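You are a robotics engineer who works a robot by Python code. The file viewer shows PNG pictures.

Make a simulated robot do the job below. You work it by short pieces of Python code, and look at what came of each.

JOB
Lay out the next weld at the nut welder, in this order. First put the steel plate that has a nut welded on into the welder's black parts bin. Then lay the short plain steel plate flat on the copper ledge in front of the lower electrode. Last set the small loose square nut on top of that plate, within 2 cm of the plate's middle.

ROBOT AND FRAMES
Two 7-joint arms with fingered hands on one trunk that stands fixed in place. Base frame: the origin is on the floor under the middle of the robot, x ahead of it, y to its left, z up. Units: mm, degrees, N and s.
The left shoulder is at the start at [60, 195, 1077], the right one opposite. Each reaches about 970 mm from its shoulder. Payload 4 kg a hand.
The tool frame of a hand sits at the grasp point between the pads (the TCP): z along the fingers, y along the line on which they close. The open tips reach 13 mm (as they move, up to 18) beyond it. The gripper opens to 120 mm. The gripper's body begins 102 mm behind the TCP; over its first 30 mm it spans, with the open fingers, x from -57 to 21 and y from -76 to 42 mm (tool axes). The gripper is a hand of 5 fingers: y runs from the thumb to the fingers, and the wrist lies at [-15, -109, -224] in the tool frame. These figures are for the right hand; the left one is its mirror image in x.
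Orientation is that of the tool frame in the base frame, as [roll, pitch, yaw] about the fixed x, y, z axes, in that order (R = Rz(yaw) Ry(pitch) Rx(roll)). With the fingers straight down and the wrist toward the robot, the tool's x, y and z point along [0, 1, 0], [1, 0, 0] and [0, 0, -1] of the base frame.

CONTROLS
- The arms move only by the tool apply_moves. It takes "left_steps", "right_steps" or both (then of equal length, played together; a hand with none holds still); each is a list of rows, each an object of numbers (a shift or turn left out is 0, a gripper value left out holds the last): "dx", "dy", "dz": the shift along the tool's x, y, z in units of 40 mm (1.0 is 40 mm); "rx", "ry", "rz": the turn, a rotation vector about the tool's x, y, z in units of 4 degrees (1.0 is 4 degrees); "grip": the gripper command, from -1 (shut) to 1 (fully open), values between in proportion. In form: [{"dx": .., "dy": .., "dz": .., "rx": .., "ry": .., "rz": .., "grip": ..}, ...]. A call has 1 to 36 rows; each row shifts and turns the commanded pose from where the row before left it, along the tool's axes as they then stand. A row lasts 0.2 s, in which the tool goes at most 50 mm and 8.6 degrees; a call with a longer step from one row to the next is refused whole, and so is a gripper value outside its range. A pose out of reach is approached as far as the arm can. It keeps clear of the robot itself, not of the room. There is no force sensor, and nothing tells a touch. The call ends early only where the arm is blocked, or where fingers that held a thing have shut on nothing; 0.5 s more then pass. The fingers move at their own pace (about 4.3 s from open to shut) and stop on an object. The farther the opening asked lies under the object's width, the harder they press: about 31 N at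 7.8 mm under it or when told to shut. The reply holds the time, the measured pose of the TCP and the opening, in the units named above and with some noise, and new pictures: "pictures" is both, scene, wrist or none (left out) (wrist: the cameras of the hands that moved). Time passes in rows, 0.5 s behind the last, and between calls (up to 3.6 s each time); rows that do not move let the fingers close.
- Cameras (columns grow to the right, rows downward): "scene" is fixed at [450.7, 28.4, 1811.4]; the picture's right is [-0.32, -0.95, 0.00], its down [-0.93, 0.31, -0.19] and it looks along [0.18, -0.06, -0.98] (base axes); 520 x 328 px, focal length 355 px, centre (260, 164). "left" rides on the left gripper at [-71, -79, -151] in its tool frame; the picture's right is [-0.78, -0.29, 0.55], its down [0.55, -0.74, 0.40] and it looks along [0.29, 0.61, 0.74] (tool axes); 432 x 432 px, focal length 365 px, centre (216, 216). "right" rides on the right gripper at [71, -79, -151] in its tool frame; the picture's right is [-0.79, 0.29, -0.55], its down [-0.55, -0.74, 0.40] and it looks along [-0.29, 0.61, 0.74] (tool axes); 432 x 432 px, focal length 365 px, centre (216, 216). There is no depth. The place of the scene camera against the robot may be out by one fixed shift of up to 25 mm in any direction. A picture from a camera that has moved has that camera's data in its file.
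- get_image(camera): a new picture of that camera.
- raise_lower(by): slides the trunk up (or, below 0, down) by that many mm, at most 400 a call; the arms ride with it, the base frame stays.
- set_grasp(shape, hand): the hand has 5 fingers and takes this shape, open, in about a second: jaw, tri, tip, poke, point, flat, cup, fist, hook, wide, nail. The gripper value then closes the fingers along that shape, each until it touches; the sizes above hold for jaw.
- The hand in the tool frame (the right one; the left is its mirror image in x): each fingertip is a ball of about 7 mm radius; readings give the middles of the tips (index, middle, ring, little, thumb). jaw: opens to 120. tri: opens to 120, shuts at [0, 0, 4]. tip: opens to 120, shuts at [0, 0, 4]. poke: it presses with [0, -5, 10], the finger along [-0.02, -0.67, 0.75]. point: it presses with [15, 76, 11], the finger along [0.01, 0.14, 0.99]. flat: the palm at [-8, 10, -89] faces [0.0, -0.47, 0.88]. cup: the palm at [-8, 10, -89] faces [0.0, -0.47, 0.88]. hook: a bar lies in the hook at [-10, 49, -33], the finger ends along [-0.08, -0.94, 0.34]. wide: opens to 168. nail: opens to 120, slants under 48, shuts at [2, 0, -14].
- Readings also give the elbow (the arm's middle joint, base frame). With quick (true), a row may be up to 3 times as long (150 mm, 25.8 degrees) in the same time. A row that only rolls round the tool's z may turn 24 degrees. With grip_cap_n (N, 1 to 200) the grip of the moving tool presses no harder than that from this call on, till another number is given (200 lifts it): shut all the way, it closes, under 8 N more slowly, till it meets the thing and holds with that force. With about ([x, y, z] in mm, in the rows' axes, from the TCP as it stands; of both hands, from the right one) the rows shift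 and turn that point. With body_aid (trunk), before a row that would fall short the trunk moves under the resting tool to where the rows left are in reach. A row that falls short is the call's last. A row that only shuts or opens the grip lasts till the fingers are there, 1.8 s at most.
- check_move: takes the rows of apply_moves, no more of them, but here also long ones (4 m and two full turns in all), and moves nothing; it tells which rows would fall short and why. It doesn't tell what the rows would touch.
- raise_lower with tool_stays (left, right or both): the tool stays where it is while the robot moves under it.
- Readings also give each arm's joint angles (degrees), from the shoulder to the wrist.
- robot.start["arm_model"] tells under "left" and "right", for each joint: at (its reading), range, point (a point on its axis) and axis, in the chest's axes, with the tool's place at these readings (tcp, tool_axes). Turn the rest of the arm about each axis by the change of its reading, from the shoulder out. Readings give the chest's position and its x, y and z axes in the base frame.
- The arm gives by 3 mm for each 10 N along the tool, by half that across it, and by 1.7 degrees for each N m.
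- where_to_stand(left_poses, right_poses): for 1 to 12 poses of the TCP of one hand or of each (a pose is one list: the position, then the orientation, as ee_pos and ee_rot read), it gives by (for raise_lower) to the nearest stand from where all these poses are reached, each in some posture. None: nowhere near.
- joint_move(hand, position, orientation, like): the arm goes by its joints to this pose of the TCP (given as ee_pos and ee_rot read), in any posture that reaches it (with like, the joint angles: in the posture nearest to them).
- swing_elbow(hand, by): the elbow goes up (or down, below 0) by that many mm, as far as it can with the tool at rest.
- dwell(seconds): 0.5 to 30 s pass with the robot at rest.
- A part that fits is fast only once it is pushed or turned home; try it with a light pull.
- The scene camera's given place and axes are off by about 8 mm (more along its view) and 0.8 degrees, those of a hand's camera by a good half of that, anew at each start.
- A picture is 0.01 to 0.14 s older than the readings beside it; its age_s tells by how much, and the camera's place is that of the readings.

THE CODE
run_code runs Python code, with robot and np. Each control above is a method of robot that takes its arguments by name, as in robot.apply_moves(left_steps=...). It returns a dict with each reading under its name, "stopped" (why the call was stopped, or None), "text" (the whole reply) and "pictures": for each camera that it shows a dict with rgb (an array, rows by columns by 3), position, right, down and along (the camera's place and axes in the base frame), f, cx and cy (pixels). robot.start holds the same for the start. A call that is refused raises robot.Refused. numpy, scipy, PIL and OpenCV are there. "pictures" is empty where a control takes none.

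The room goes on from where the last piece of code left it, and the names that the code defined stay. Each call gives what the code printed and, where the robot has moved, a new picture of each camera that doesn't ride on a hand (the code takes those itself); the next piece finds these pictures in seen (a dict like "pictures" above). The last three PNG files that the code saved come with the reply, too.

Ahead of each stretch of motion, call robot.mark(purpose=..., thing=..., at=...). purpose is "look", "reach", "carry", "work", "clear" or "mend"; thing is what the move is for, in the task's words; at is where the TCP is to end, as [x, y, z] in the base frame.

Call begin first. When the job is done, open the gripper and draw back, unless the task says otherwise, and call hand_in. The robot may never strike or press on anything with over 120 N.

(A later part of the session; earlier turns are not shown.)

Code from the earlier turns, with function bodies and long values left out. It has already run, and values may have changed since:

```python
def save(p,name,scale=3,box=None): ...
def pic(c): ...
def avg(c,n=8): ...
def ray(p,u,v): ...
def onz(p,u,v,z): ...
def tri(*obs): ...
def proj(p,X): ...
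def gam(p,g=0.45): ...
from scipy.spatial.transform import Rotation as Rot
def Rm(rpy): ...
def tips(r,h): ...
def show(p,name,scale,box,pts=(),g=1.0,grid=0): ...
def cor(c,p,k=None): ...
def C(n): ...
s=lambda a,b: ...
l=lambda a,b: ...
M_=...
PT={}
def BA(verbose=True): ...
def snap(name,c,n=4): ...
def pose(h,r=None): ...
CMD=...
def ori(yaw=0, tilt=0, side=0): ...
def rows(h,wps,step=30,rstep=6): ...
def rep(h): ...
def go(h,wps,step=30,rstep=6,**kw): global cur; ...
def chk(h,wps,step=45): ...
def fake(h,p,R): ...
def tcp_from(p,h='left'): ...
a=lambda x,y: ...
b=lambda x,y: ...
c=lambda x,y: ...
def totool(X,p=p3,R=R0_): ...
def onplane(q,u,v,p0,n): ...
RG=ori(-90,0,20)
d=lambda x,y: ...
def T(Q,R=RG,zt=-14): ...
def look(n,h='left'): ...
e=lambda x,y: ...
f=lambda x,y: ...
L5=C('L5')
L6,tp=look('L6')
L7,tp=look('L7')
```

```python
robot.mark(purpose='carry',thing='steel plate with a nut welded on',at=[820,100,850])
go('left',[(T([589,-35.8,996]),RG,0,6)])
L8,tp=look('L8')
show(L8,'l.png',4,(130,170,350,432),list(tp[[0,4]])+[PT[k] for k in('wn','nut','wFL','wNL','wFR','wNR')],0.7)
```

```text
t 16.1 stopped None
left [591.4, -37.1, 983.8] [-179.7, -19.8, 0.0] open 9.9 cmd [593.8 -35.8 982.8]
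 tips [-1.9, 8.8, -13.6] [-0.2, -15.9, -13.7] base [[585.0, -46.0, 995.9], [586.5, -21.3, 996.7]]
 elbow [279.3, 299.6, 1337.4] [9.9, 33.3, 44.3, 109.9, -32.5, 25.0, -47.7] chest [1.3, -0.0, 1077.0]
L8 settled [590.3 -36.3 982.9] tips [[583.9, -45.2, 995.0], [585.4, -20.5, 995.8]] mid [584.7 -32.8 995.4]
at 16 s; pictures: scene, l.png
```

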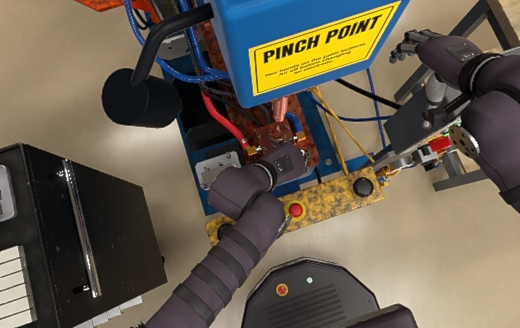

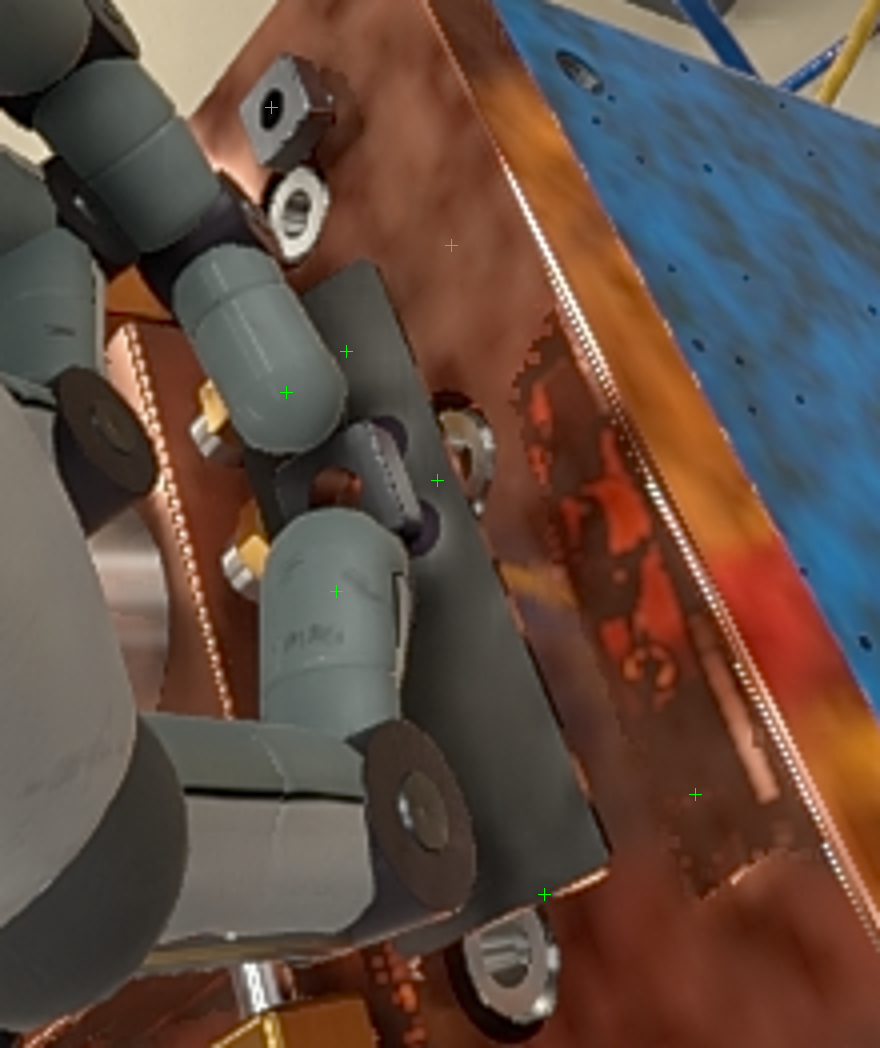

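```python
S=C('S0');A=C('L0');B=C('L3');A2=C('L2')
ex,ey,ez=np.eye(3)
g5=lambda x,y:(232+x/5,20+y/5)
for n,uv in dict(floorfar1=(450,592),floorfar2=(620,445)).items(): print(n,onplane(A,*g5(*uv),[888,0,0],ex).round())
for n,uv in dict(botfront=(570,900),botfront2=(640,865),backedge1=(850,485),backedge2=(890,635),top=(765,475),ribtop=(520,680)).items(): print(n,onplane(A,*g5(*uv),[749,0,0],ex).round())
print('floorback',onz(A,*g5(700,487),826).round())
print('red hose')
for uv in((222,121),(211,111),(205,97),(203,90)):
    print(uv,[(onz(S,*uv,z).round().tolist(),(proj(A,onz(S,*uv,z))*2).round().tolist()) for z in(960,980,1000)])
print('upper blue')
for uv in((126,2),(133,27),(158,62),(190,79),(225,75)):
    for z in range(1000,1600,10):
        X=onz(S,*uv,z);q=proj(A,X)
        if q[1]<-6 or q[0]>438: print(uv,X.round());break
bx=[[x,y,z] for x in(750,890) for y,z in((141,956),(164,913),(141,826),(30,826),(30,956))]
show(A,'a.png',6,(262,40,432,240),bx,0.35)
show(S,'b.png',11,(160,60,260,160),bx,0.35)
show(B,'c.png',6,(160,60,320,250),bx,0.35)
```

```text
floorfar1 [888. 129. 824.]
floorfar2 [888.  56. 837.]
botfront [749. 158. 830.]
botfront2 [749. 134. 825.]
backedge1 [749.  43. 933.]
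backedge2 [749.  43. 860.]
top [749.  62. 957.]
ribtop [749. 137. 943.]
floorback [861.  45. 826.]
red hose
(222, 121) [([742.0, 62.0, 960.0], [775.0, 234.0]), ([735.0, 61.0, 980.0], [776.0, 220.0]), ([728.0, 61.0, 1000.0], [777.0, 205.0])]
(211, 111) [([776.0, 80.0, 960.0], [720.0, 222.0]), ([768.0, 79.0, 980.0], [720.0, 209.0]), ([760.0, 78.0, 1000.0], [720.0, 195.0])]
(205, 97) [([816.0, 84.0, 960.0], [685.0, 193.0]), ([807.0, 83.0, 980.0], [684.0, 180.0]), ([798.0, 82.0, 1000.0], [684.0, 166.0])]
(203, 90) [([835.0, 83.0, 960.0], [672.0, 178.0]), ([826.0, 82.0, 980.0], [671.0, 165.0]), ([817.0, 81.0, 1000.0], [670.0, 151.0])]
upper blue
(126, 2) [1000.  172. 1130.]
(133, 27) [ 917.  166. 1160.]
(158, 62) [ 815.  135. 1180.]
(190, 79) [ 773.   89. 1160.]
(225, 75) [ 792.   21. 1090.]
at 16 s; pictures: a.png, b.png, c.png
```

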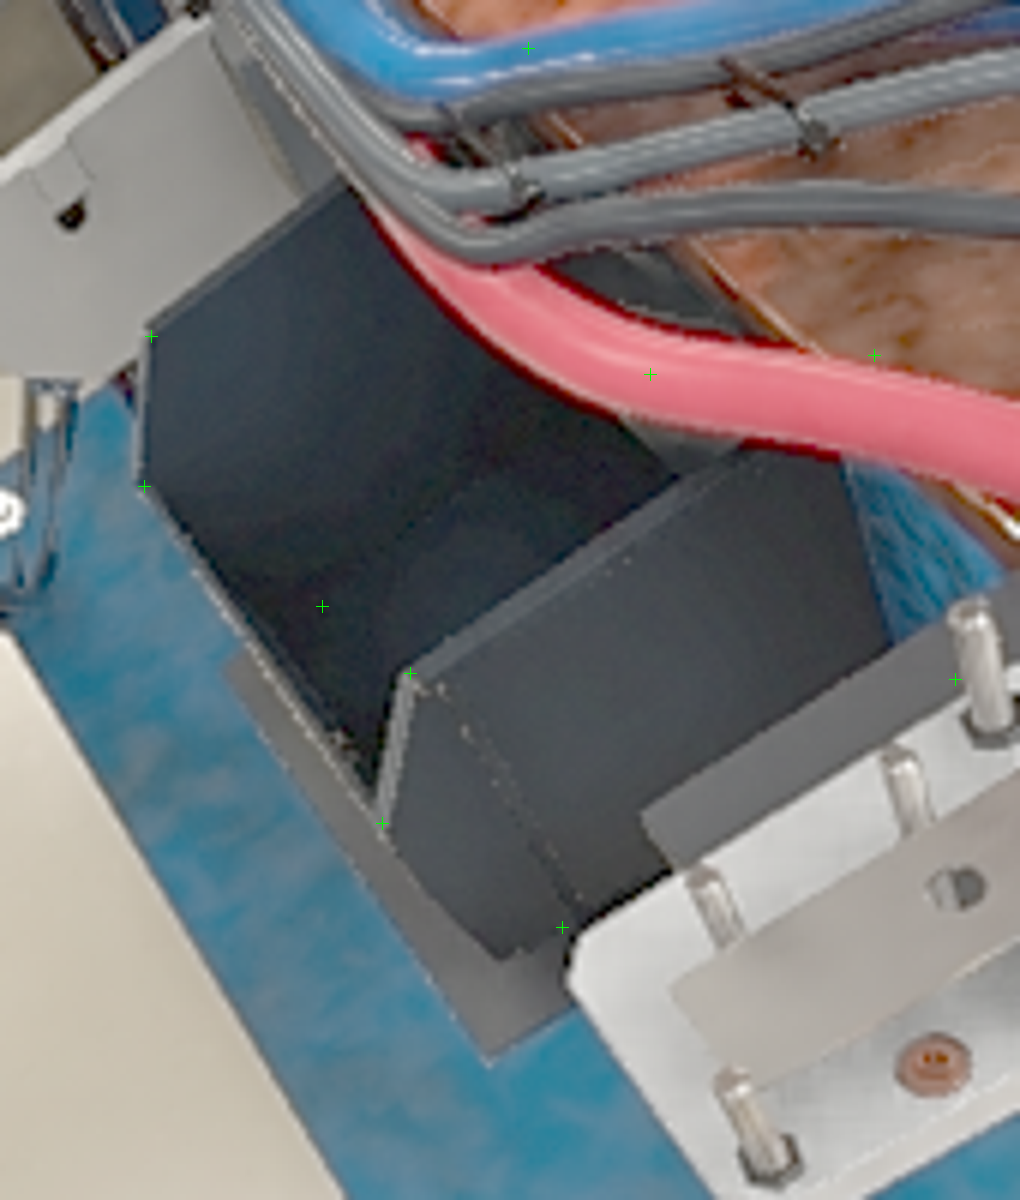

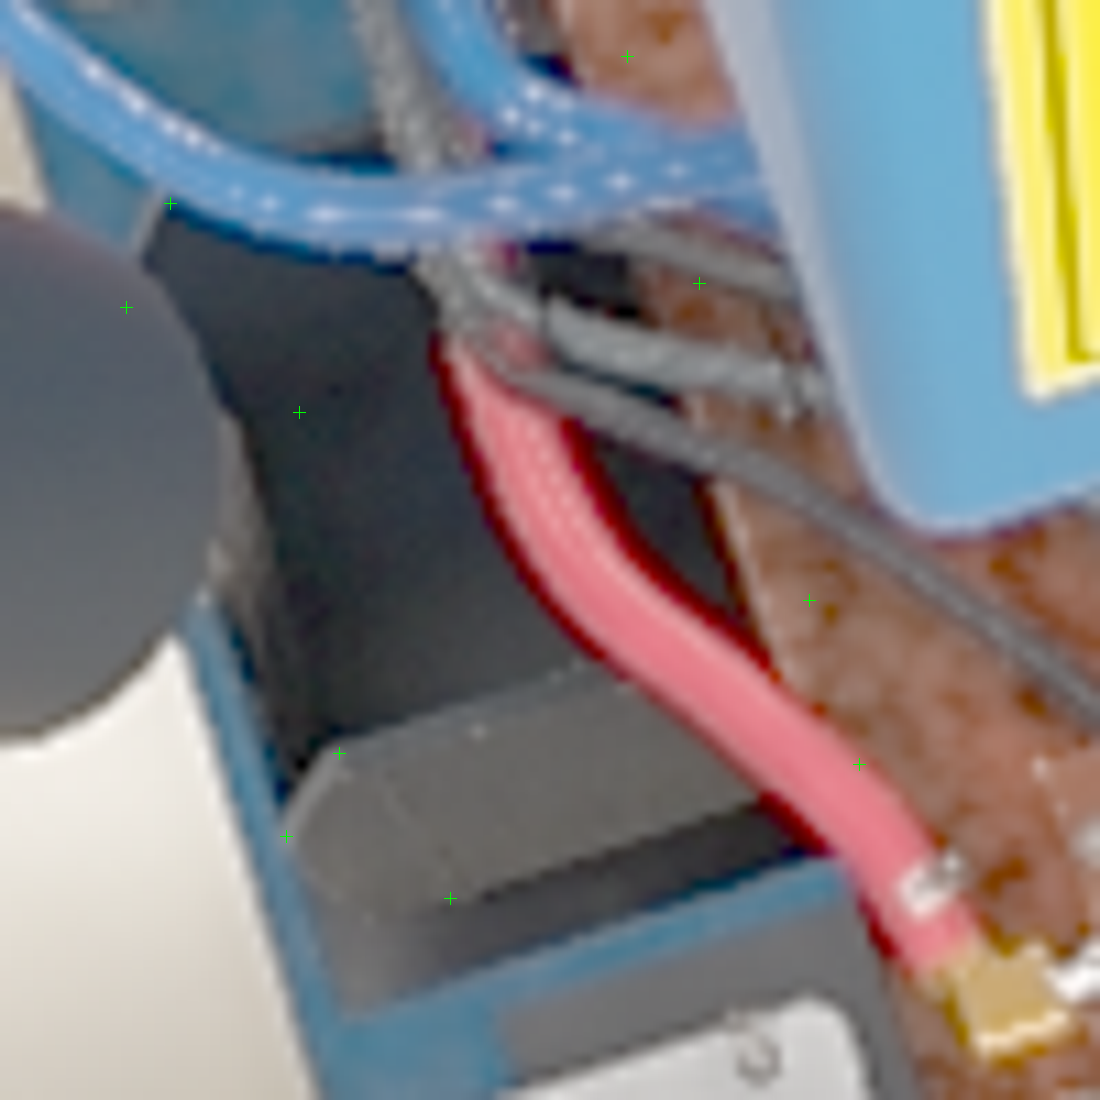

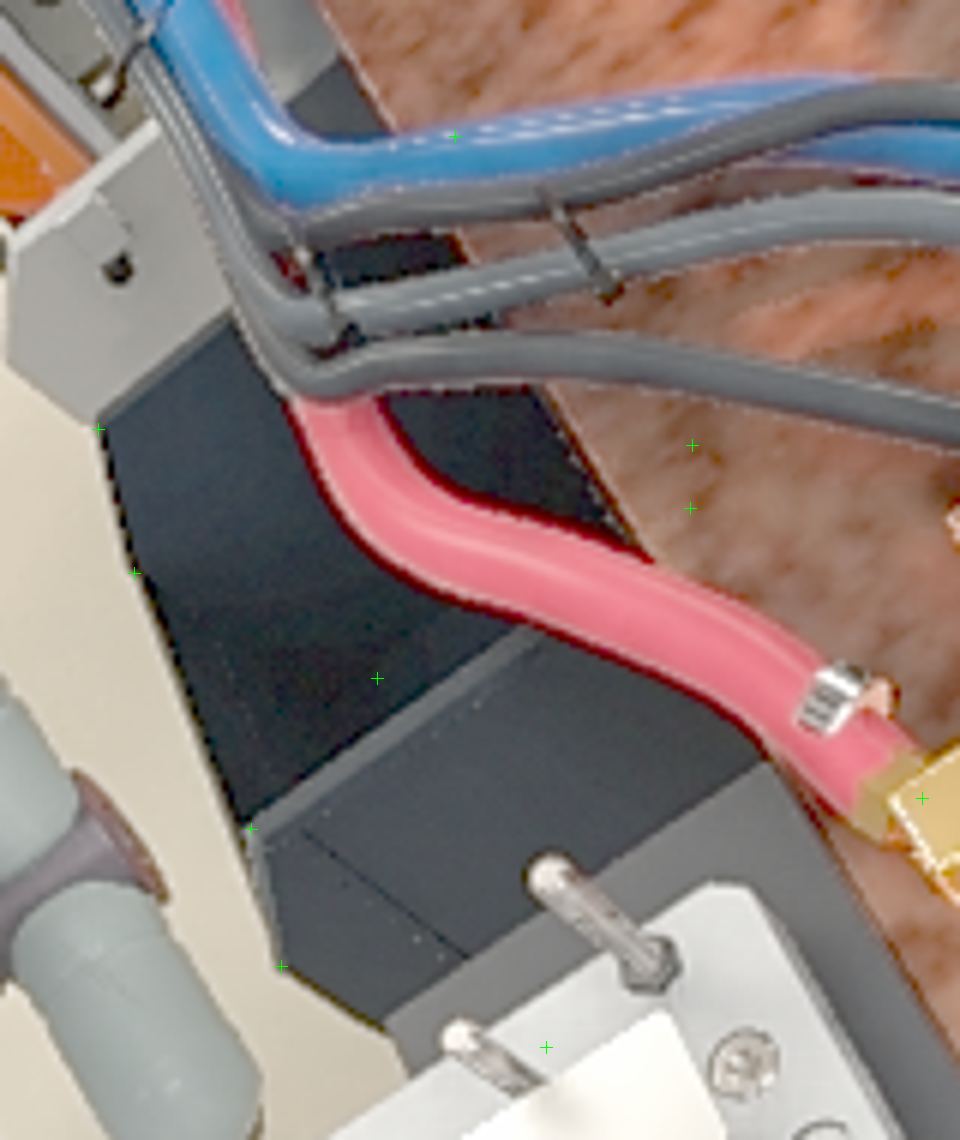

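```python
def handmodel(op):
    h=op/2
    k=(op-10)/29.
    ch=[[(-1,h+6,-14,7.3),(-1.5,30+17*k,-23,8.5),(-3,49+9*k,-45-4*k,9.5),(-9,41,-84,12.5)],
        [(0,-h-9,-14,8.3),(0,-44-10*k,-24-3*k,10.5),(-2,-46-2*k,-59,12.5),(-4,-29,-88,19),(-2,-18,-108,18)],
        [(8,-7,-53,7.5),(10,2,-36,8.5),(12,34,-36,9.5),(11,36,-85,12)],
        [(24,-11,-59,7.5),(26,2,-42,8.5),(28,30,-42,9.5),(30,32,-87,12)],
        [(38,-12,-66,7),(42,3,-50,8),(45,23,-52,9),(47,23,-90,11)],
        [(-7,35,-95,15),(-3,0,-128,19),(8,-30,-155,26)],[(43,20,-97,14),(36,-8,-128,18),(20,-30,-155,26)],[(18,30,-97,16),(16,0,-130,22),(15,-45,-168,34),(15,-109,-224,52)],
        [(-73,-82,-155,19),(-60,-78,-165,10),(-15,-60,-178,10)]]
    out=[]
    for c_ in ch:
        c_=np.array(c_,float)
        for u,v in zip(c_[:-1],c_[1:]):
            n=int(np.linalg.norm(v[:3]-u[:3])/7)+2;out+=list(np.linspace(u,v,n))
    return np.array(out)
def segd(X,a_,b_):
    a_,b_=np.array(a_,float),np.array(b_,float);t=np.clip((X-a_)@(b_-a_)/((b_-a_)@(b_-a_)),0,1);return np.linalg.norm(X-a_-t[:,None]*(b_-a_),axis=1)
def boxd(X,lo,hi):
    q=np.maximum(np.array(lo)-X,X-np.array(hi));return np.linalg.norm(np.maximum(q,0),axis=1)+np.minimum(q.max(1),0)
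def obst(X):
    cut=((X[:,1]-141)*43+(X[:,2]-956)*23)/48.8
    D={'near':np.maximum(boxd(X,(749,43,826),(756,165,957)),cut),'far':np.maximum(boxd(X,(886,43,826),(893,165,957)),cut),
       'lip':boxd(X,(749,158,826),(893,166,914)),'back':boxd(X,(562,-132,700),(1200,46,965)),'floor':boxd(X,(728,43,800),(915,175,831)),
       'fixture':boxd(X,(585,50,940),(680,155,986)),'pins':boxd(X,(592,67,986),(648,147,1026)),'block':boxd(X,(625,-90,960),(690,-6,984)),
       'electrode':segd(X,(652,-50,980),(652,-50,1062))-22,'upper':segd(X,(652,-50,1120),(652,-50,1300))-14,'gate':boxd(X,(950,30,900),(1300,190,1010))}
    hs=[(650,20,975),(671,24,983),(735,61,985),(768,79,983),(807,83,980),(830,82,978),(950,80,980)]
    D['hose']=np.min([segd(X,u,v) for u,v in zip(hs[:-1],hs[1:])],0)-9
    hs=[(700,-30,985),(770,25,1000),(803,75,1005),(830,84,1005),(950,84,1005)]
    D['cable']=np.min([segd(X,u,v) for u,v in zip(hs[:-1],hs[1:])],0)-8
    return D
# held plate in the tool frame
PL=np.array([list(RG.T@(np.array([x,y,987.])-[590.8,-36.7,983.3]))+[1.5] for x in(574,586.5,599) for y in(-63,-40,-15,12)])
def clear(p,R,op,plate=PL,full=False):
    H=HM[op] if op in HM else handmodel(op)
    if plate is not None: H=np.vstack([H,plate])
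    D={k:float((v-H[:,3]).min()) for k,v in obst(np.array(p)+H[:,:3]@R.T).items()}
    return {k:round(v,1) for k,v in D.items() if v<25} if full else np.array(list(D.values()))
HM={o:handmodel(o) for o in(10,20)}
from scipy.optimize import minimize
rng=np.random.default_rng(0);res=[]
for i in range(40):
    x0=np.array([820,125,930,rng.uniform(-100,30),rng.uniform(-20,40),rng.uniform(-30,20)])
    def zz(x): Z=(x[:3]+PL[:,:3]@ori(*x[3:]).T)[:,2];return Z
    so=minimize(lambda x:0.7*zz(x).mean()+0.3*zz(x).min(),x0,method='SLSQP',bounds=[(770,870),(60,150),(830,980),(-110,35),(-25,50),(-45,35)],constraints=dict(type='ineq',fun=lambda x:clear(x[:3],ori(*x[3:]),20)-7),options=dict(maxiter=80,eps=0.05))
    if clear(so.x[:3],ori(*so.x[3:]),20).min()>6.5: res.append((round(so.fun),so.x.round().tolist(),round(zz(so.x).mean()),round(zz(so.x).min())))
for r_ in sorted(res): print(r_)
```

```text
(844, [815.0, 92.0, 841.0, -28.0, -0.0, -14.0], 846, 839)
(881, [837.0, 113.0, 885.0, -16.0, 20.0, -5.0], 886, 868)
(881, [838.0, 113.0, 885.0, -16.0, 21.0, -5.0], 886, 868)
(881, [838.0, 113.0, 885.0, -16.0, 21.0, -5.0], 886, 868)
(881, [838.0, 113.0, 885.0, -16.0, 21.0, -5.0], 886, 868)
(887, [832.0, 129.0, 889.0, 18.0, 14.0, -3.0], 891, 878)
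(887, [832.0, 129.0, 889.0, 18.0, 14.0, -3.0], 891, 878)
(887, [832.0, 129.0, 889.0, 18.0, 14.0, -3.0], 891, 878)
(887, [832.0, 129.0, 889.0, 18.0, 14.0, -3.0], 891, 878)
(887, [832.0, 129.0, 889.0, 18.0, 14.0, -3.0], 891, 878)
(887, [832.0, 129.0, 889.0, 18.0, 14.0, -3.0], 891, 878)
(887, [832.0, 129.0, 889.0, 18.0, 14.0, -3.0], 891, 878)
(887, [832.0, 129.0, 889.0, 18.0, 14.0, -3.0], 891, 878)
(887, [832.0, 129.0, 889.0, 18.0, 14.0, -3.0], 891, 878)
(887, [832.0, 129.0, 889.0, 18.0, 14.0, -3.0], 891, 878)
(887, [832.0, 129.0, 889.0, 18.0, 14.0, -3.0], 891, 878)
(913, [810.0, 133.0, 910.0, -22.0, -16.0, -8.0], 918, 902)
(918, [822.0, 150.0, 917.0, -101.0, -1.0, 35.0], 920, 916)
(919, [820.0, 150.0, 920.0, -98.0, 9.0, 35.0], 921, 913)
(919, [836.0, 150.0, 920.0, -98.0, 9.0, 35.0], 921, 913)
(920, [781.0, 150.0, 919.0, -83.0, 8.0, 16.0], 922, 916)
(921, [814.0, 150.0, 921.0, -65.0, 11.0, 2.0], 924, 913)
(921, [817.0, 132.0, 927.0, -96.0, 26.0, 5.0], 927, 907)
(921, [818.0, 131.0, 928.0, -86.0, 28.0, -1.0], 928, 906)
(921, [822.0, 130.0, 928.0, -80.0, 28.0, 1.0], 928, 906)
(921, [831.0, 131.0, 927.0, -95.0, 26.0, -4.0], 927, 906)
(921, [861.0, 150.0, 926.0, -68.0, 22.0, 8.0], 926, 909)
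(922, [793.0, 150.0, 933.0, -60.0, 40.0, 10.0], 930, 904)
(922, [812.0, 150.0, 920.0, -44.0, 6.0, 10.0], 924, 917)
(923, [772.0, 150.0, 920.0, -69.0, -5.0, -27.0], 926, 915)
(927, [809.0, 132.0, 928.0, -56.0, 10.0, -25.0], 932, 916)
at 16 s; pictures: none, as the robot has not moved
```

```python
def best(z,x0,op=10,reg=0.002):
    f_=lambda x:-x[5]+reg*((x[:5]-x0[:5])**2).sum()
    so=minimize(f_,np.r_[x0[:5],0],method='SLSQP',constraints=dict(type='ineq',fun=lambda x:clear([x[0],x[1],z],ori(*x[2:5]),op)-x[5]),options=dict(maxiter=100,eps=0.05))
    return so.x
x=np.array([815,92,-28,0,-14.])
for z in range(840,1011,10):
    x=best(z,x,20,0.01);print(z,x.round(1),clear([x[0],x[1],z],ori(*x[2:5]),20,full=True))
```

```text
840 [815.   94.1 -27.5  -0.  -12.    6.3] {'near': 8.6, 'far': 8.7, 'lip': 6.3, 'back': 20.5, 'floor': 6.3, 'hose': 6.3, 'cable': 22.4}
850 [813.4  86.6 -31.2   3.2 -19.3   7.7] {'near': 7.8, 'far': 7.7, 'lip': 7.1, 'back': 17.0, 'floor': 12.6, 'hose': 7.6}
860 [811.7  82.9 -32.9   5.1 -24.9   6.7] {'near': 6.7, 'far': 6.7, 'lip': 6.6, 'back': 14.6, 'floor': 20.4, 'hose': 6.7}
870 [810.4  80.2 -33.4   6.4 -30.5   5.8] {'near': 5.8, 'far': 5.8, 'lip': 5.6, 'back': 13.6, 'hose': 5.8}
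880 [810.1  77.5 -32.2   7.1 -35.2   5.4] {'near': 5.4, 'far': 5.4, 'lip': 5.3, 'back': 12.7, 'hose': 5.4, 'cable': 24.2}
890 [811.   74.1 -29.9   9.8 -39.5   5.2] {'near': 5.2, 'far': 8.1, 'lip': 5.2, 'back': 12.3, 'hose': 5.2, 'cable': 23.0}
900 [814.2  73.3 -24.6   9.3 -42.3   6.2] {'near': 6.2, 'far': 8.1, 'lip': 6.2, 'back': 14.0, 'hose': 6.2, 'cable': 21.8}
910 [817.7  77.3 -24.1  13.7 -43.4   7.4] {'near': 7.4, 'far': 7.4, 'lip': 7.4, 'back': 20.2, 'hose': 7.4, 'cable': 22.2}
920 [818.3  83.  -25.4  15.5 -45.7   8. ] {'near': 8.0, 'far': 8.0, 'lip': 8.0, 'hose': 8.0, 'cable': 23.7}
930 [822.4  92.6 -27.   17.8 -46.2  11.5] {'near': 11.5, 'far': 11.5, 'lip': 11.5, 'hose': 11.5}
940 [826.8 103.4 -21.9  17.7 -50.1  12.9] {'near': 12.9, 'far': 12.9, 'lip': 17.0, 'hose': 12.9}
950 [832.4 109.9 -14.5  17.8 -47.8  15.6] {'near': 15.6, 'far': 15.6, 'hose': 15.6}
960 [835.2 118.8 -12.6  14.1 -44.3  22.1] {'near': 22.1, 'far': 22.1, 'hose': 22.1}
970 [831.3 124.9 -14.8   9.9 -44.6  27.6] {}
980 [834.6 130.7 -14.3  16.7 -42.1  31.9] {}
990 [839.2 138.  -15.5  21.7 -37.8  39.3] {}
1000 [844.7 147.1 -17.4  25.  -33.5  48.5] {}
1010 [848.5 155.3 -21.3  24.4 -29.6  58. ] {}
at 16 s; pictures: none, as the robot has not moved
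```

```python
for x in(np.array([838,113,-16,21,-5.]),np.array([832,129,18,14,-3.])):
  for z in range(885,1000,10):
    x=best(z,x,20,0.02);print(z,x.round(1),clear([x[0],x[1],z],ori(*x[2:5]),20,full=True))
```

```text
885 [837.5 113.3 -16.   20.5  -5.1   7. ] {'near': 7.5, 'far': 7.0, 'lip': 6.9, 'fixture': 7.0, 'pins': 7.0, 'hose': 7.0, 'cable': 13.5}
895 [837.1 114.4 -21.9  21.6  -6.5   8.8] {'near': 8.8, 'far': 8.8, 'lip': 8.8, 'fixture': 13.5, 'pins': 24.2, 'hose': 8.8, 'cable': 12.9}
905 [837.7 114.3 -22.7  22.1  -8.8  10.1] {'near': 10.1, 'far': 10.1, 'lip': 10.1, 'fixture': 24.3, 'hose': 10.1, 'cable': 12.9}
915 [838.6 114.2 -23.5  23.  -11.8  11.7] {'near': 11.7, 'far': 11.7, 'lip': 11.7, 'hose': 11.7, 'cable': 15.6}
925 [839.3 116.1 -24.8  23.1 -12.9  13.6] {'near': 13.6, 'far': 13.6, 'lip': 13.6, 'hose': 13.6, 'cable': 15.9}
935 [839.1 117.6 -25.1  23.5 -15.9  16.7] {'near': 16.7, 'far': 16.7, 'lip': 16.7, 'hose': 16.7, 'cable': 17.7}
945 [838.3 123.1 -20.1  21.  -20.8  19.3] {'near': 19.3, 'far': 19.3, 'lip': 19.3, 'hose': 19.3}
955 [835.9 128.  -21.6  19.5 -22.2  21.6] {'near': 21.6, 'far': 21.6, 'lip': 24.1, 'hose': 21.6}
965 [834.5 132.3 -23.7  17.2 -22.7  25.5] {}
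975 [833.6 138.9 -23.2  16.  -24.1  31.4] {}
985 [836.3 145.3 -22.9  17.6 -24.8  37.5] {}
995 [839.7 151.3 -23.3  19.7 -25.1  45.3] {}
885 [830.9 126.3  14.3  13.   -1.    5.7] {'near': 5.8, 'far': 6.0, 'lip': 5.7, 'pins': 6.8, 'hose': 5.7, 'cable': 5.7}
895 [832.4 128.7  18.4  13.7  -4.4   7. ] {'near': 7.0, 'far': 7.0, 'lip': 10.8, 'pins': 11.7, 'hose': 7.0, 'cable': 14.1}
905 [834.7 129.6  21.2  14.7  -7.8   8.6] {'near': 8.6, 'far': 8.6, 'lip': 8.6, 'pins': 15.3, 'hose': 8.6, 'cable': 23.5}
915 [835.8 128.8  21.9  13.4  -9.9  10.6] {'near': 10.6, 'far': 10.6, 'lip': 10.6, 'hose': 10.6, 'cable': 21.8}
925 [835.3 132.5  24.9  11.9 -12.4  14.4] {'near': 14.4, 'far': 14.4, 'lip': 14.5, 'hose': 14.4}
935 [835.6 136.9  27.2  11.  -14.8  18.2] {'near': 18.2, 'far': 18.2, 'lip': 21.6, 'hose': 18.2}
945 [836.7 142.   28.7  11.1 -17.   22.2] {'near': 22.2, 'far': 22.2, 'hose': 22.2}
955 [838.5 147.6  28.4  13.2 -16.8  26.2] {}
965 [840.4 157.   25.3  12.1 -17.2  31.5] {}
975 [842.2 163.4  22.2  10.8 -19.3  38.8] {}
985 [847.9 170.7  23.    7.9 -20.1  47.4] {}
995 [849.7 175.9  24.2   4.6 -20.4  54.7] {}
at 16 s; pictures: none, as the robot has not moved
```

```python
def pathclear(wps,op,plate=PL,h='left',start=None):
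    p,R=start or CMD[h]
    for w in wps:
        p1=np.array(w[0],float);R1=w[1];rv=Rot.from_matrix(R.T@R1).as_rotvec();m={}
        for t in np.linspace(0,1,15)[1:]:
            for k,v in clear(p+(p1-p)*t,R@Rot.from_rotvec(rv*t).as_matrix(),op,plate,True).items(): m[k]=min(v,m.get(k,99))
        print(p1.round(),'wrist',(p1+R1@[15,-109,-224]).round(),m);p,R=p1,R1
RB=ori(-22,21,-8)
W=[([580,-25,1025],ori(-85,0,18),0,15),([595,40,1062],ori(-65,5,10),0),([670,125,1068],ori(-42,13,0),0),([790,155,1030],ori(-24,20,-10),0),([834,138,975],ori(-22,21,-12),0,20)]
pathclear(W+[([837,115,897],RB)],10)
chk('left',W+[([837,115,897],RB)])
print(len(rows('left',W,30,6)[0]))
```

```text
[ 580.  -25. 1025.] wrist [ 516.   79. 1243.] {'back': 23.0, 'block': 23.0, 'electrode': 4.3}
[ 595.   40. 1062.] wrist [ 521.  147. 1275.] {'electrode': 20.5, 'upper': 23.3, 'pins': 20.8}
[ 670.  125. 1068.] wrist [ 564.  241. 1262.] {}
[ 790.  155. 1030.] wrist [ 645.  269. 1198.] {}
[834. 138. 975.] wrist [ 684.  253. 1138.] {}
[837. 115. 897.] wrist [ 683.  219. 1063.] {'near': 9.8, 'lip': 8.2, 'hose': 11.1, 'far': 10.0, 'cable': 14.4, 'fixture': 18.8}
every row is in reach
left fingertips at the last pose, as now bent (base frame): [[839.0, 113.0, 915.0], [815.0, 140.0, 957.0], [816.0, 157.0, 962.0], [820.0, 171.0, 966.0], [818.0, 121.0, 907.0]]
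22
at 16 s; pictures: scene
```

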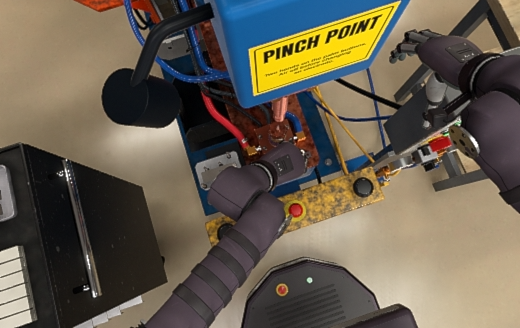

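```python
robot.mark(purpose='carry',thing='steel plate with a nut welded on',at=[837,115,897])
W[0]=([578,-25,1027],ori(-85,0,19),0,15);W[1]=([593,40,1066],ori(-65,5,10),0)
go('left',W,step=30,rstep=6)
L9,tp=look('L9');S9=snap('S9','scene')
bx=[[x,y,z] for x in(750,890) for y,z in((141,956),(164,913),(158,830),(45,830),(45,956))]
show(L9,'l.png',2.5,(0,0,432,432),bx,0.5)
show(S9,'s.png',6,(110,40,300,220),bx,0.5)
```

```text
t 21.0 stopped None
left [830.8, 137.4, 976.6] [159.2, 12.1, 67.8] open 7.4 cmd [834. 138. 975.]
 tips [-1.9, 9.1, -12.8] [-0.2, -15.9, -13.7] base [[835.0, 137.1, 991.9], [813.0, 146.1, 983.6]]
 elbow [341.6, 309.9, 1261.8] [12.7, 47.8, 26.3, 73.7, -19.3, 12.5, -11.2] chest [1.9, 0.4, 1077.4]
L9 settled [831.1 137.7 975.9] tips [[835.3, 137.4, 991.2], [813.3, 146.4, 982.9]] mid [824.3 141.9 987.1]
at 21 s; pictures: scene, l.png, s.png
```

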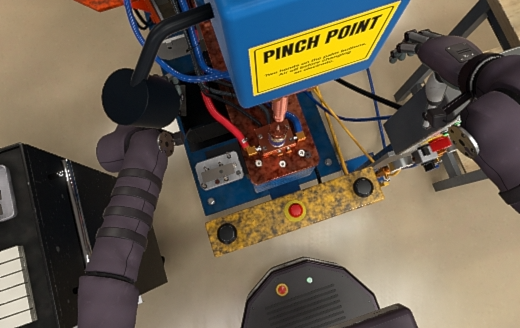

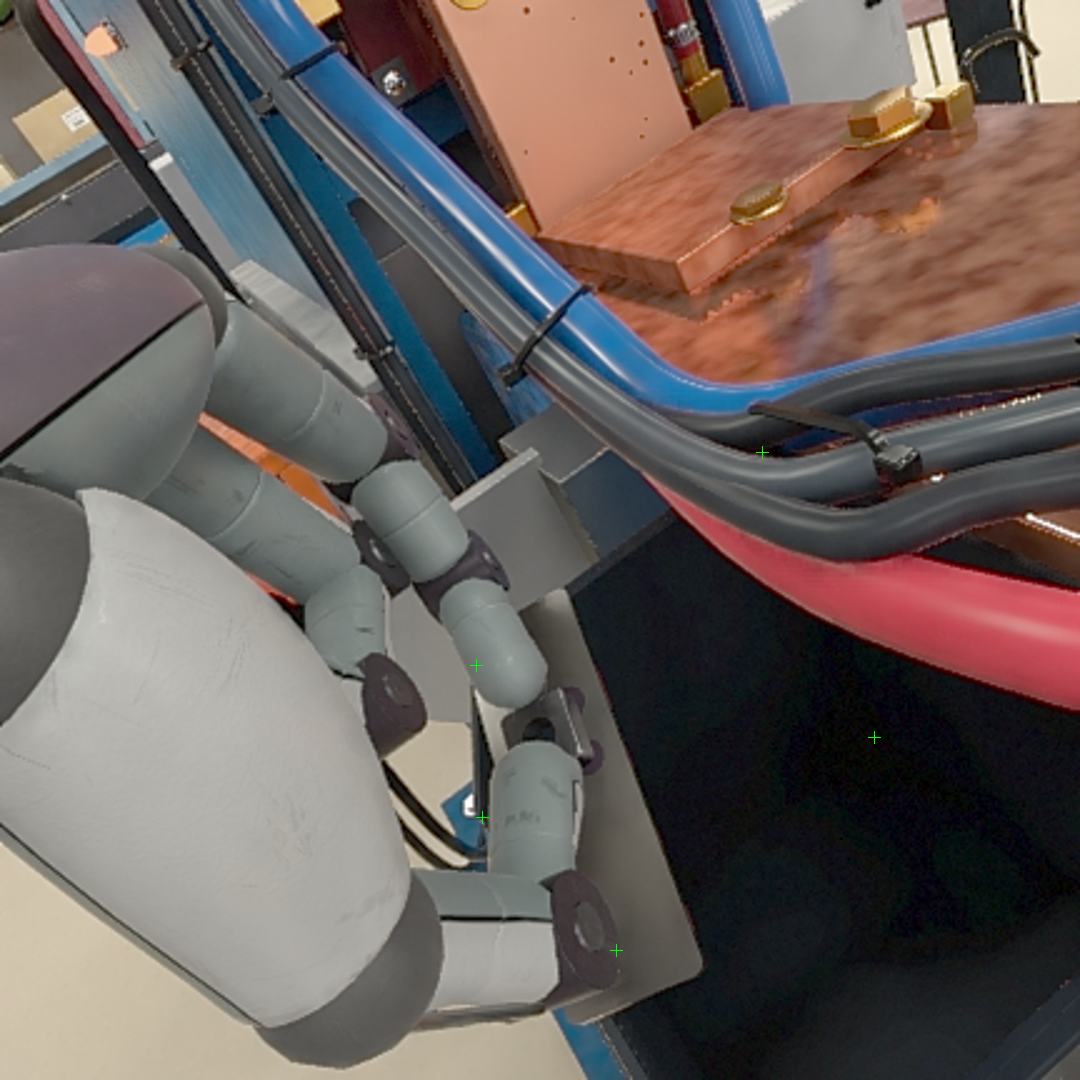

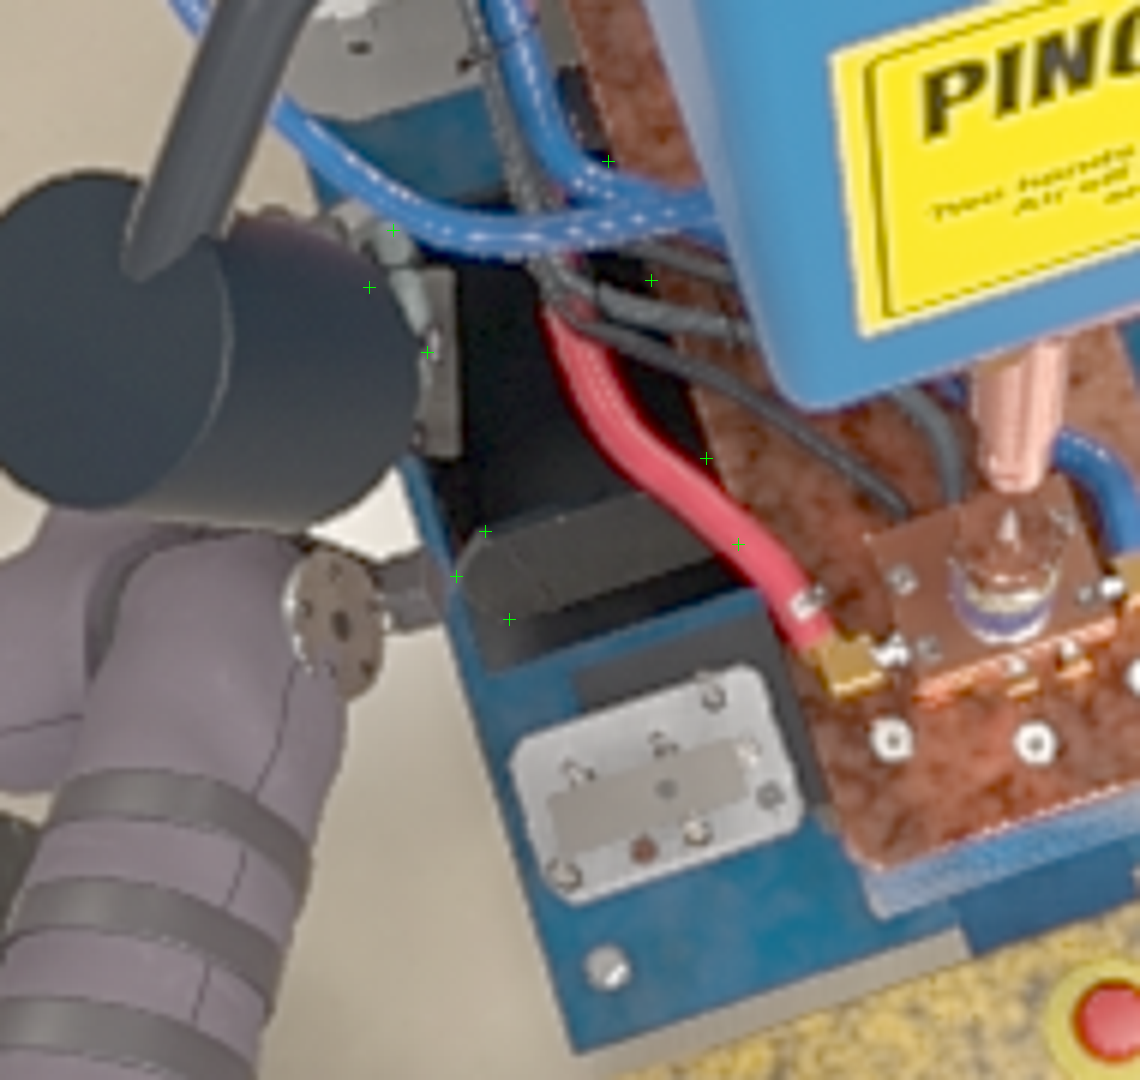

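```python
far=[onz(L9,u/2.5,v/2.5,957) for u,v in((575,592),(678,518))];near=[onz(L9,u/2.5,v/2.5,956) for u,v in((975,1070),(1078,975))]
print('far inner',np.round(far),'near inner',np.round(near),'lip',onz(L9,640/2.5,1065/2.5,913).round())
if abs(np.mean(far,0)[0]-886)<7 and abs(np.mean(near,0)[0]-756)<7:
    dx=(np.mean(far,0)[0]-886+np.mean(near,0)[0]-756)/2
    go('left',[([838+dx,120,935],ori(-22,21,-11),0,15),([839+dx,115.5,897],RB,0,10)])
    L10,tp=look('L10');S10=snap('S10','scene')
    show(L10,'l.png',2.5,(0,0,432,432),bx,0.45)
    show(S10,'s.png',6,(110,40,300,220),bx,0.5)
```

```text
far inner [[889. 109. 957.]
 [888.  76. 957.]] near inner [[751. 120. 956.]
 [751. 101. 956.]] lip [807. 162. 913.]
time_s: 22.9
left_ee_pos: [836.3, 116.9, 905.2]
left_ee_rot: [158.9, 8.6, 67.7]
left_opening: 0.0
left_shape: nail
left_fingertips: [[-3.3, 4.3, -12.2], [7.3, -6.7, -56.8], [23.9, -9.9, -66.8], [36.6, -10.5, -74.3], [-1.4, -8.6, -14.1]]
left_joint angles: [8.1, 53.4, 18.7, 75.4, -19.8, 2.8, -11.5]
left_elbow: [363.7, 284.0, 1237.0]
right_ee_pos: [607.1, -284.5, 1188.8]
right_ee_rot: [-179.9, 0.0, 89.9]
right_opening: 119.8
right_shape: jaw
right_fingertips: [[6.5, 66.0, 5.5], [-10.9, 67.0, 5.0], [-28.0, 69.1, 0.1], [-43.7, 69.4, -17.8], [-0.1, -68.0, 1.5]]
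right_joint angles: [-12.1, 5.6, -2.7, 94.7, -29.6, 47.6, 16.7]
right_elbow: [131.6, -301.3, 1405.9]
left joints allow a turn about the tool's z of: [60.0, -110.0]
trunk travel left (down, up): [-499.0, 91.0]
chest position: [1.8, 0.3, 1077.4]
chest axes: [[1.0, 0.0, -0.0024], [0.0, 1.0, 0.0002], [0.0024, -0.0002, 1.0]]
stopped in row 7 (left hand): the held thing left the tool; the commanded pose is now the measured one
t 22.9 stopped stopped in row 7 (left hand): the held thing left the tool; the commanded pose is now the measured one
left [836.3, 116.9, 905.2] [158.9, 8.6, 67.7] open 0.0 cmd [836.3 116.9 905.2]
 tips [-3.3, 4.3, -12.2] [-1.4, -8.6, -14.1] base [[835.4, 115.8, 918.5], [824.2, 122.0, 915.4]]
 elbow [363.7, 284.0, 1237.0] [8.1, 53.4, 18.7, 75.4, -19.8, 2.8, -11.5] chest [1.8, 0.3, 1077.4]
L10 settled [836.7 116.4 904.1] tips [[835.8, 115.3, 917.4], [824.6, 121.5, 914.3]] mid [830.2 118.4 915.8]
at 23 s; pictures: scene, l.png, s.png
```

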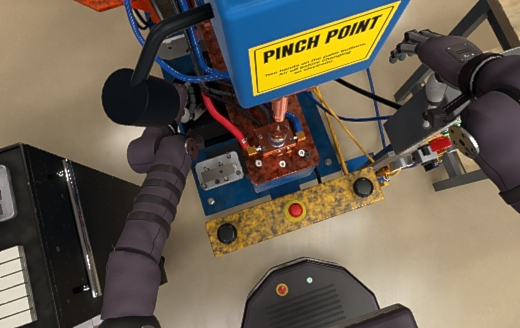

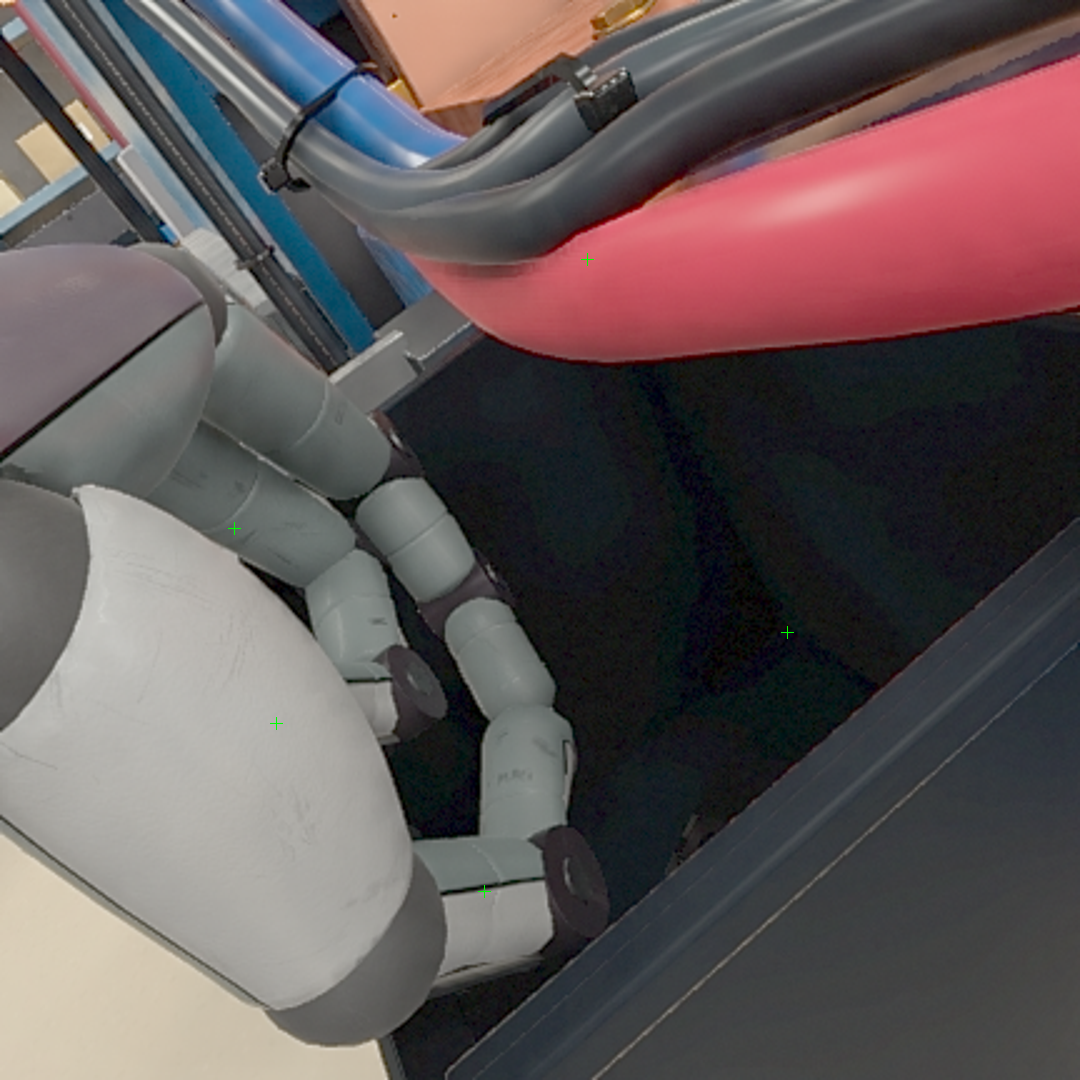

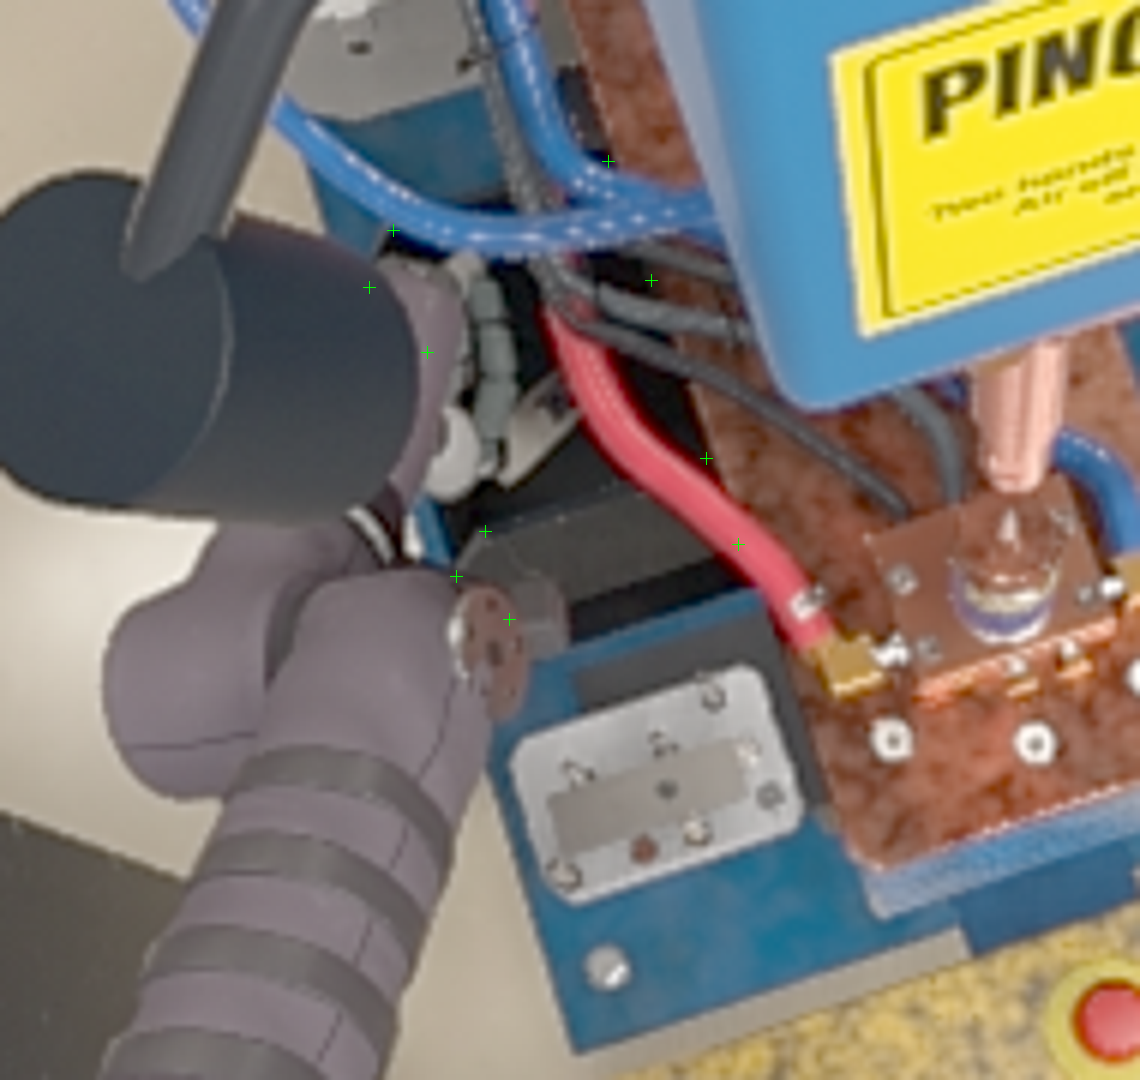

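```python
S10=C('S10')
print('plate in bin',[onz(S10,110+u/6,40+v/6,833).round() for u,v in((505,487),(578,418),(545,405))])
# tray plates: edge lines seen by two cameras
A=C('L0');S=C('S0')
for z in(920,940,960,980):
    print(z,'far edge of near plate: hand',onz(A,335/8,312+435/8,z).round(),'scene',onz(S,7/6,130+442/6,z).round(),'2nd plate corner',onz(A,350/8,312+348/8,z).round(),onz(S,12/6,130+412/6,z).round())
RP=ori(-90,0,18)
W=[([833,138,978],ori(-22,21,-12),0,20),([785,158,1035],ori(-28,19,-8),86),([690,140,1078],ori(-55,10,5),86),([612,108,1062],RP,86)]
HM[86]=handmodel(40);HM[86][:,2]+=np.where(HM[86][:,2]>-30,22,0)
pathclear(W[:1],10,None);pathclear(W[1:],86,None,start=(np.array(W[0][0],float),W[0][1]))
chk('left',W+[([612,105,1010],RP)])
```

```text
plate in bin [array([812., 141., 833.]), array([834.,  99., 833.]), array([845., 112., 833.])]
920 far edge of near plate: hand [744. 787. 920.] scene [730. 654. 920.] 2nd plate corner [763. 782. 920.] [741. 650. 920.]
940 far edge of near plate: hand [730. 760. 940.] scene [723. 640. 940.] 2nd plate corner [748. 754. 940.] [735. 636. 940.]
960 far edge of near plate: hand [717. 732. 960.] scene [717. 626. 960.] 2nd plate corner [734. 727. 960.] [728. 622. 960.]
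980 far edge of near plate: hand [703. 705. 980.] scene [710. 612. 980.] 2nd plate corner [719. 700. 980.] [721. 608. 980.]
[833. 138. 978.] wrist [ 683.  253. 1141.] {'near': 9.4, 'far': 14.2, 'lip': 9.4, 'hose': 13.9, 'cable': 15.8}
[ 785.  158. 1035.] wrist [ 648.  275. 1208.] {'near': 14.9, 'cable': 24.4}
[ 690.  140. 1078.] wrist [ 604.  258. 1280.] {}
[ 612.  108. 1062.] wrist [ 557.  217. 1280.] {'pins': 20.1}
every row is in reach
left fingertips at the last pose, as now bent (base frame): [[605.0, 101.0, 1020.0], [602.0, 112.0, 1066.0], [614.0, 115.0, 1080.0], [624.0, 116.0, 1092.0], [606.0, 113.0, 1022.0]]
at 23 s; pictures: scene
```

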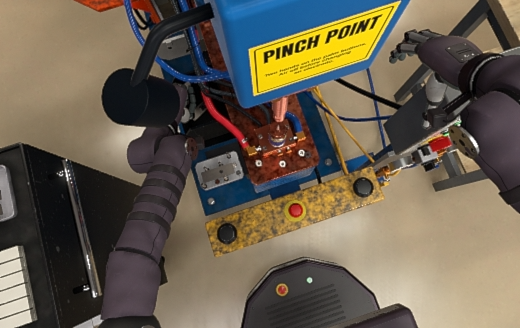

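```python
robot.mark(purpose='clear',thing='black parts bin',at=[833,138,978])
go('left',[([834,138,978],ori(-22,21,-12),16,20)])
robot.mark(purpose='reach',thing='short plain steel plate',at=[611,105,1010])
go('left',[([785,160,1035],ori(-28,19,-8),88),([692,142,1068],ori(-55,10,5),88),([610,108,1058],RP,88)],step=28,rstep=6)
L11,tp=look('L11');S11=snap('S11','scene')
show(L11,'l.png',2.5,(0,0,432,432),list(tp[[0,4]])+[PT[k] for k in('hole','pFL','pNL','pFR','pNR','pin1','pin2','pin3','pin4','pin5')],0.7)
show(S11,'s.png',6,(110,40,300,220),[],0.5)
```

```text
t 24.3 stopped None
left [833.4, 137.8, 978.6] [159.1, 11.9, 67.8] open 16.4 cmd [834. 138. 978.]
 tips [-0.7, 14.4, -13.2] [-0.6, -15.7, -14.5] base [[842.6, 137.2, 995.8], [815.4, 146.3, 986.5]]
 elbow [340.8, 310.8, 1256.1] [12.4, 48.1, 26.1, 73.0, -19.3, 12.8, -11.2] chest [1.8, 0.4, 1077.4]
t 28.0 stopped None
left [609.7, 107.8, 1057.6] [179.8, -18.2, 0.0] open 84.2 cmd [ 610.  108. 1058.]
 tips [-0.6, 50.2, 3.4] [-0.5, -52.0, 3.4] base [[610.1, 57.6, 1054.3], [610.3, 159.8, 1054.0]]
 elbow [227.7, 368.7, 1336.3] [34.6, 27.9, 61.3, 99.9, -17.0, 46.0, -69.8] chest [1.3, 0.4, 1077.4]
L11 settled [ 608.4  107.9 1055. ] tips [[608.8, 57.7, 1051.7], [609.0, 159.9, 1051.4]] mid [ 608.9  108.8 1051.6]
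at 28 s; pictures: scene, l.png, s.png
```

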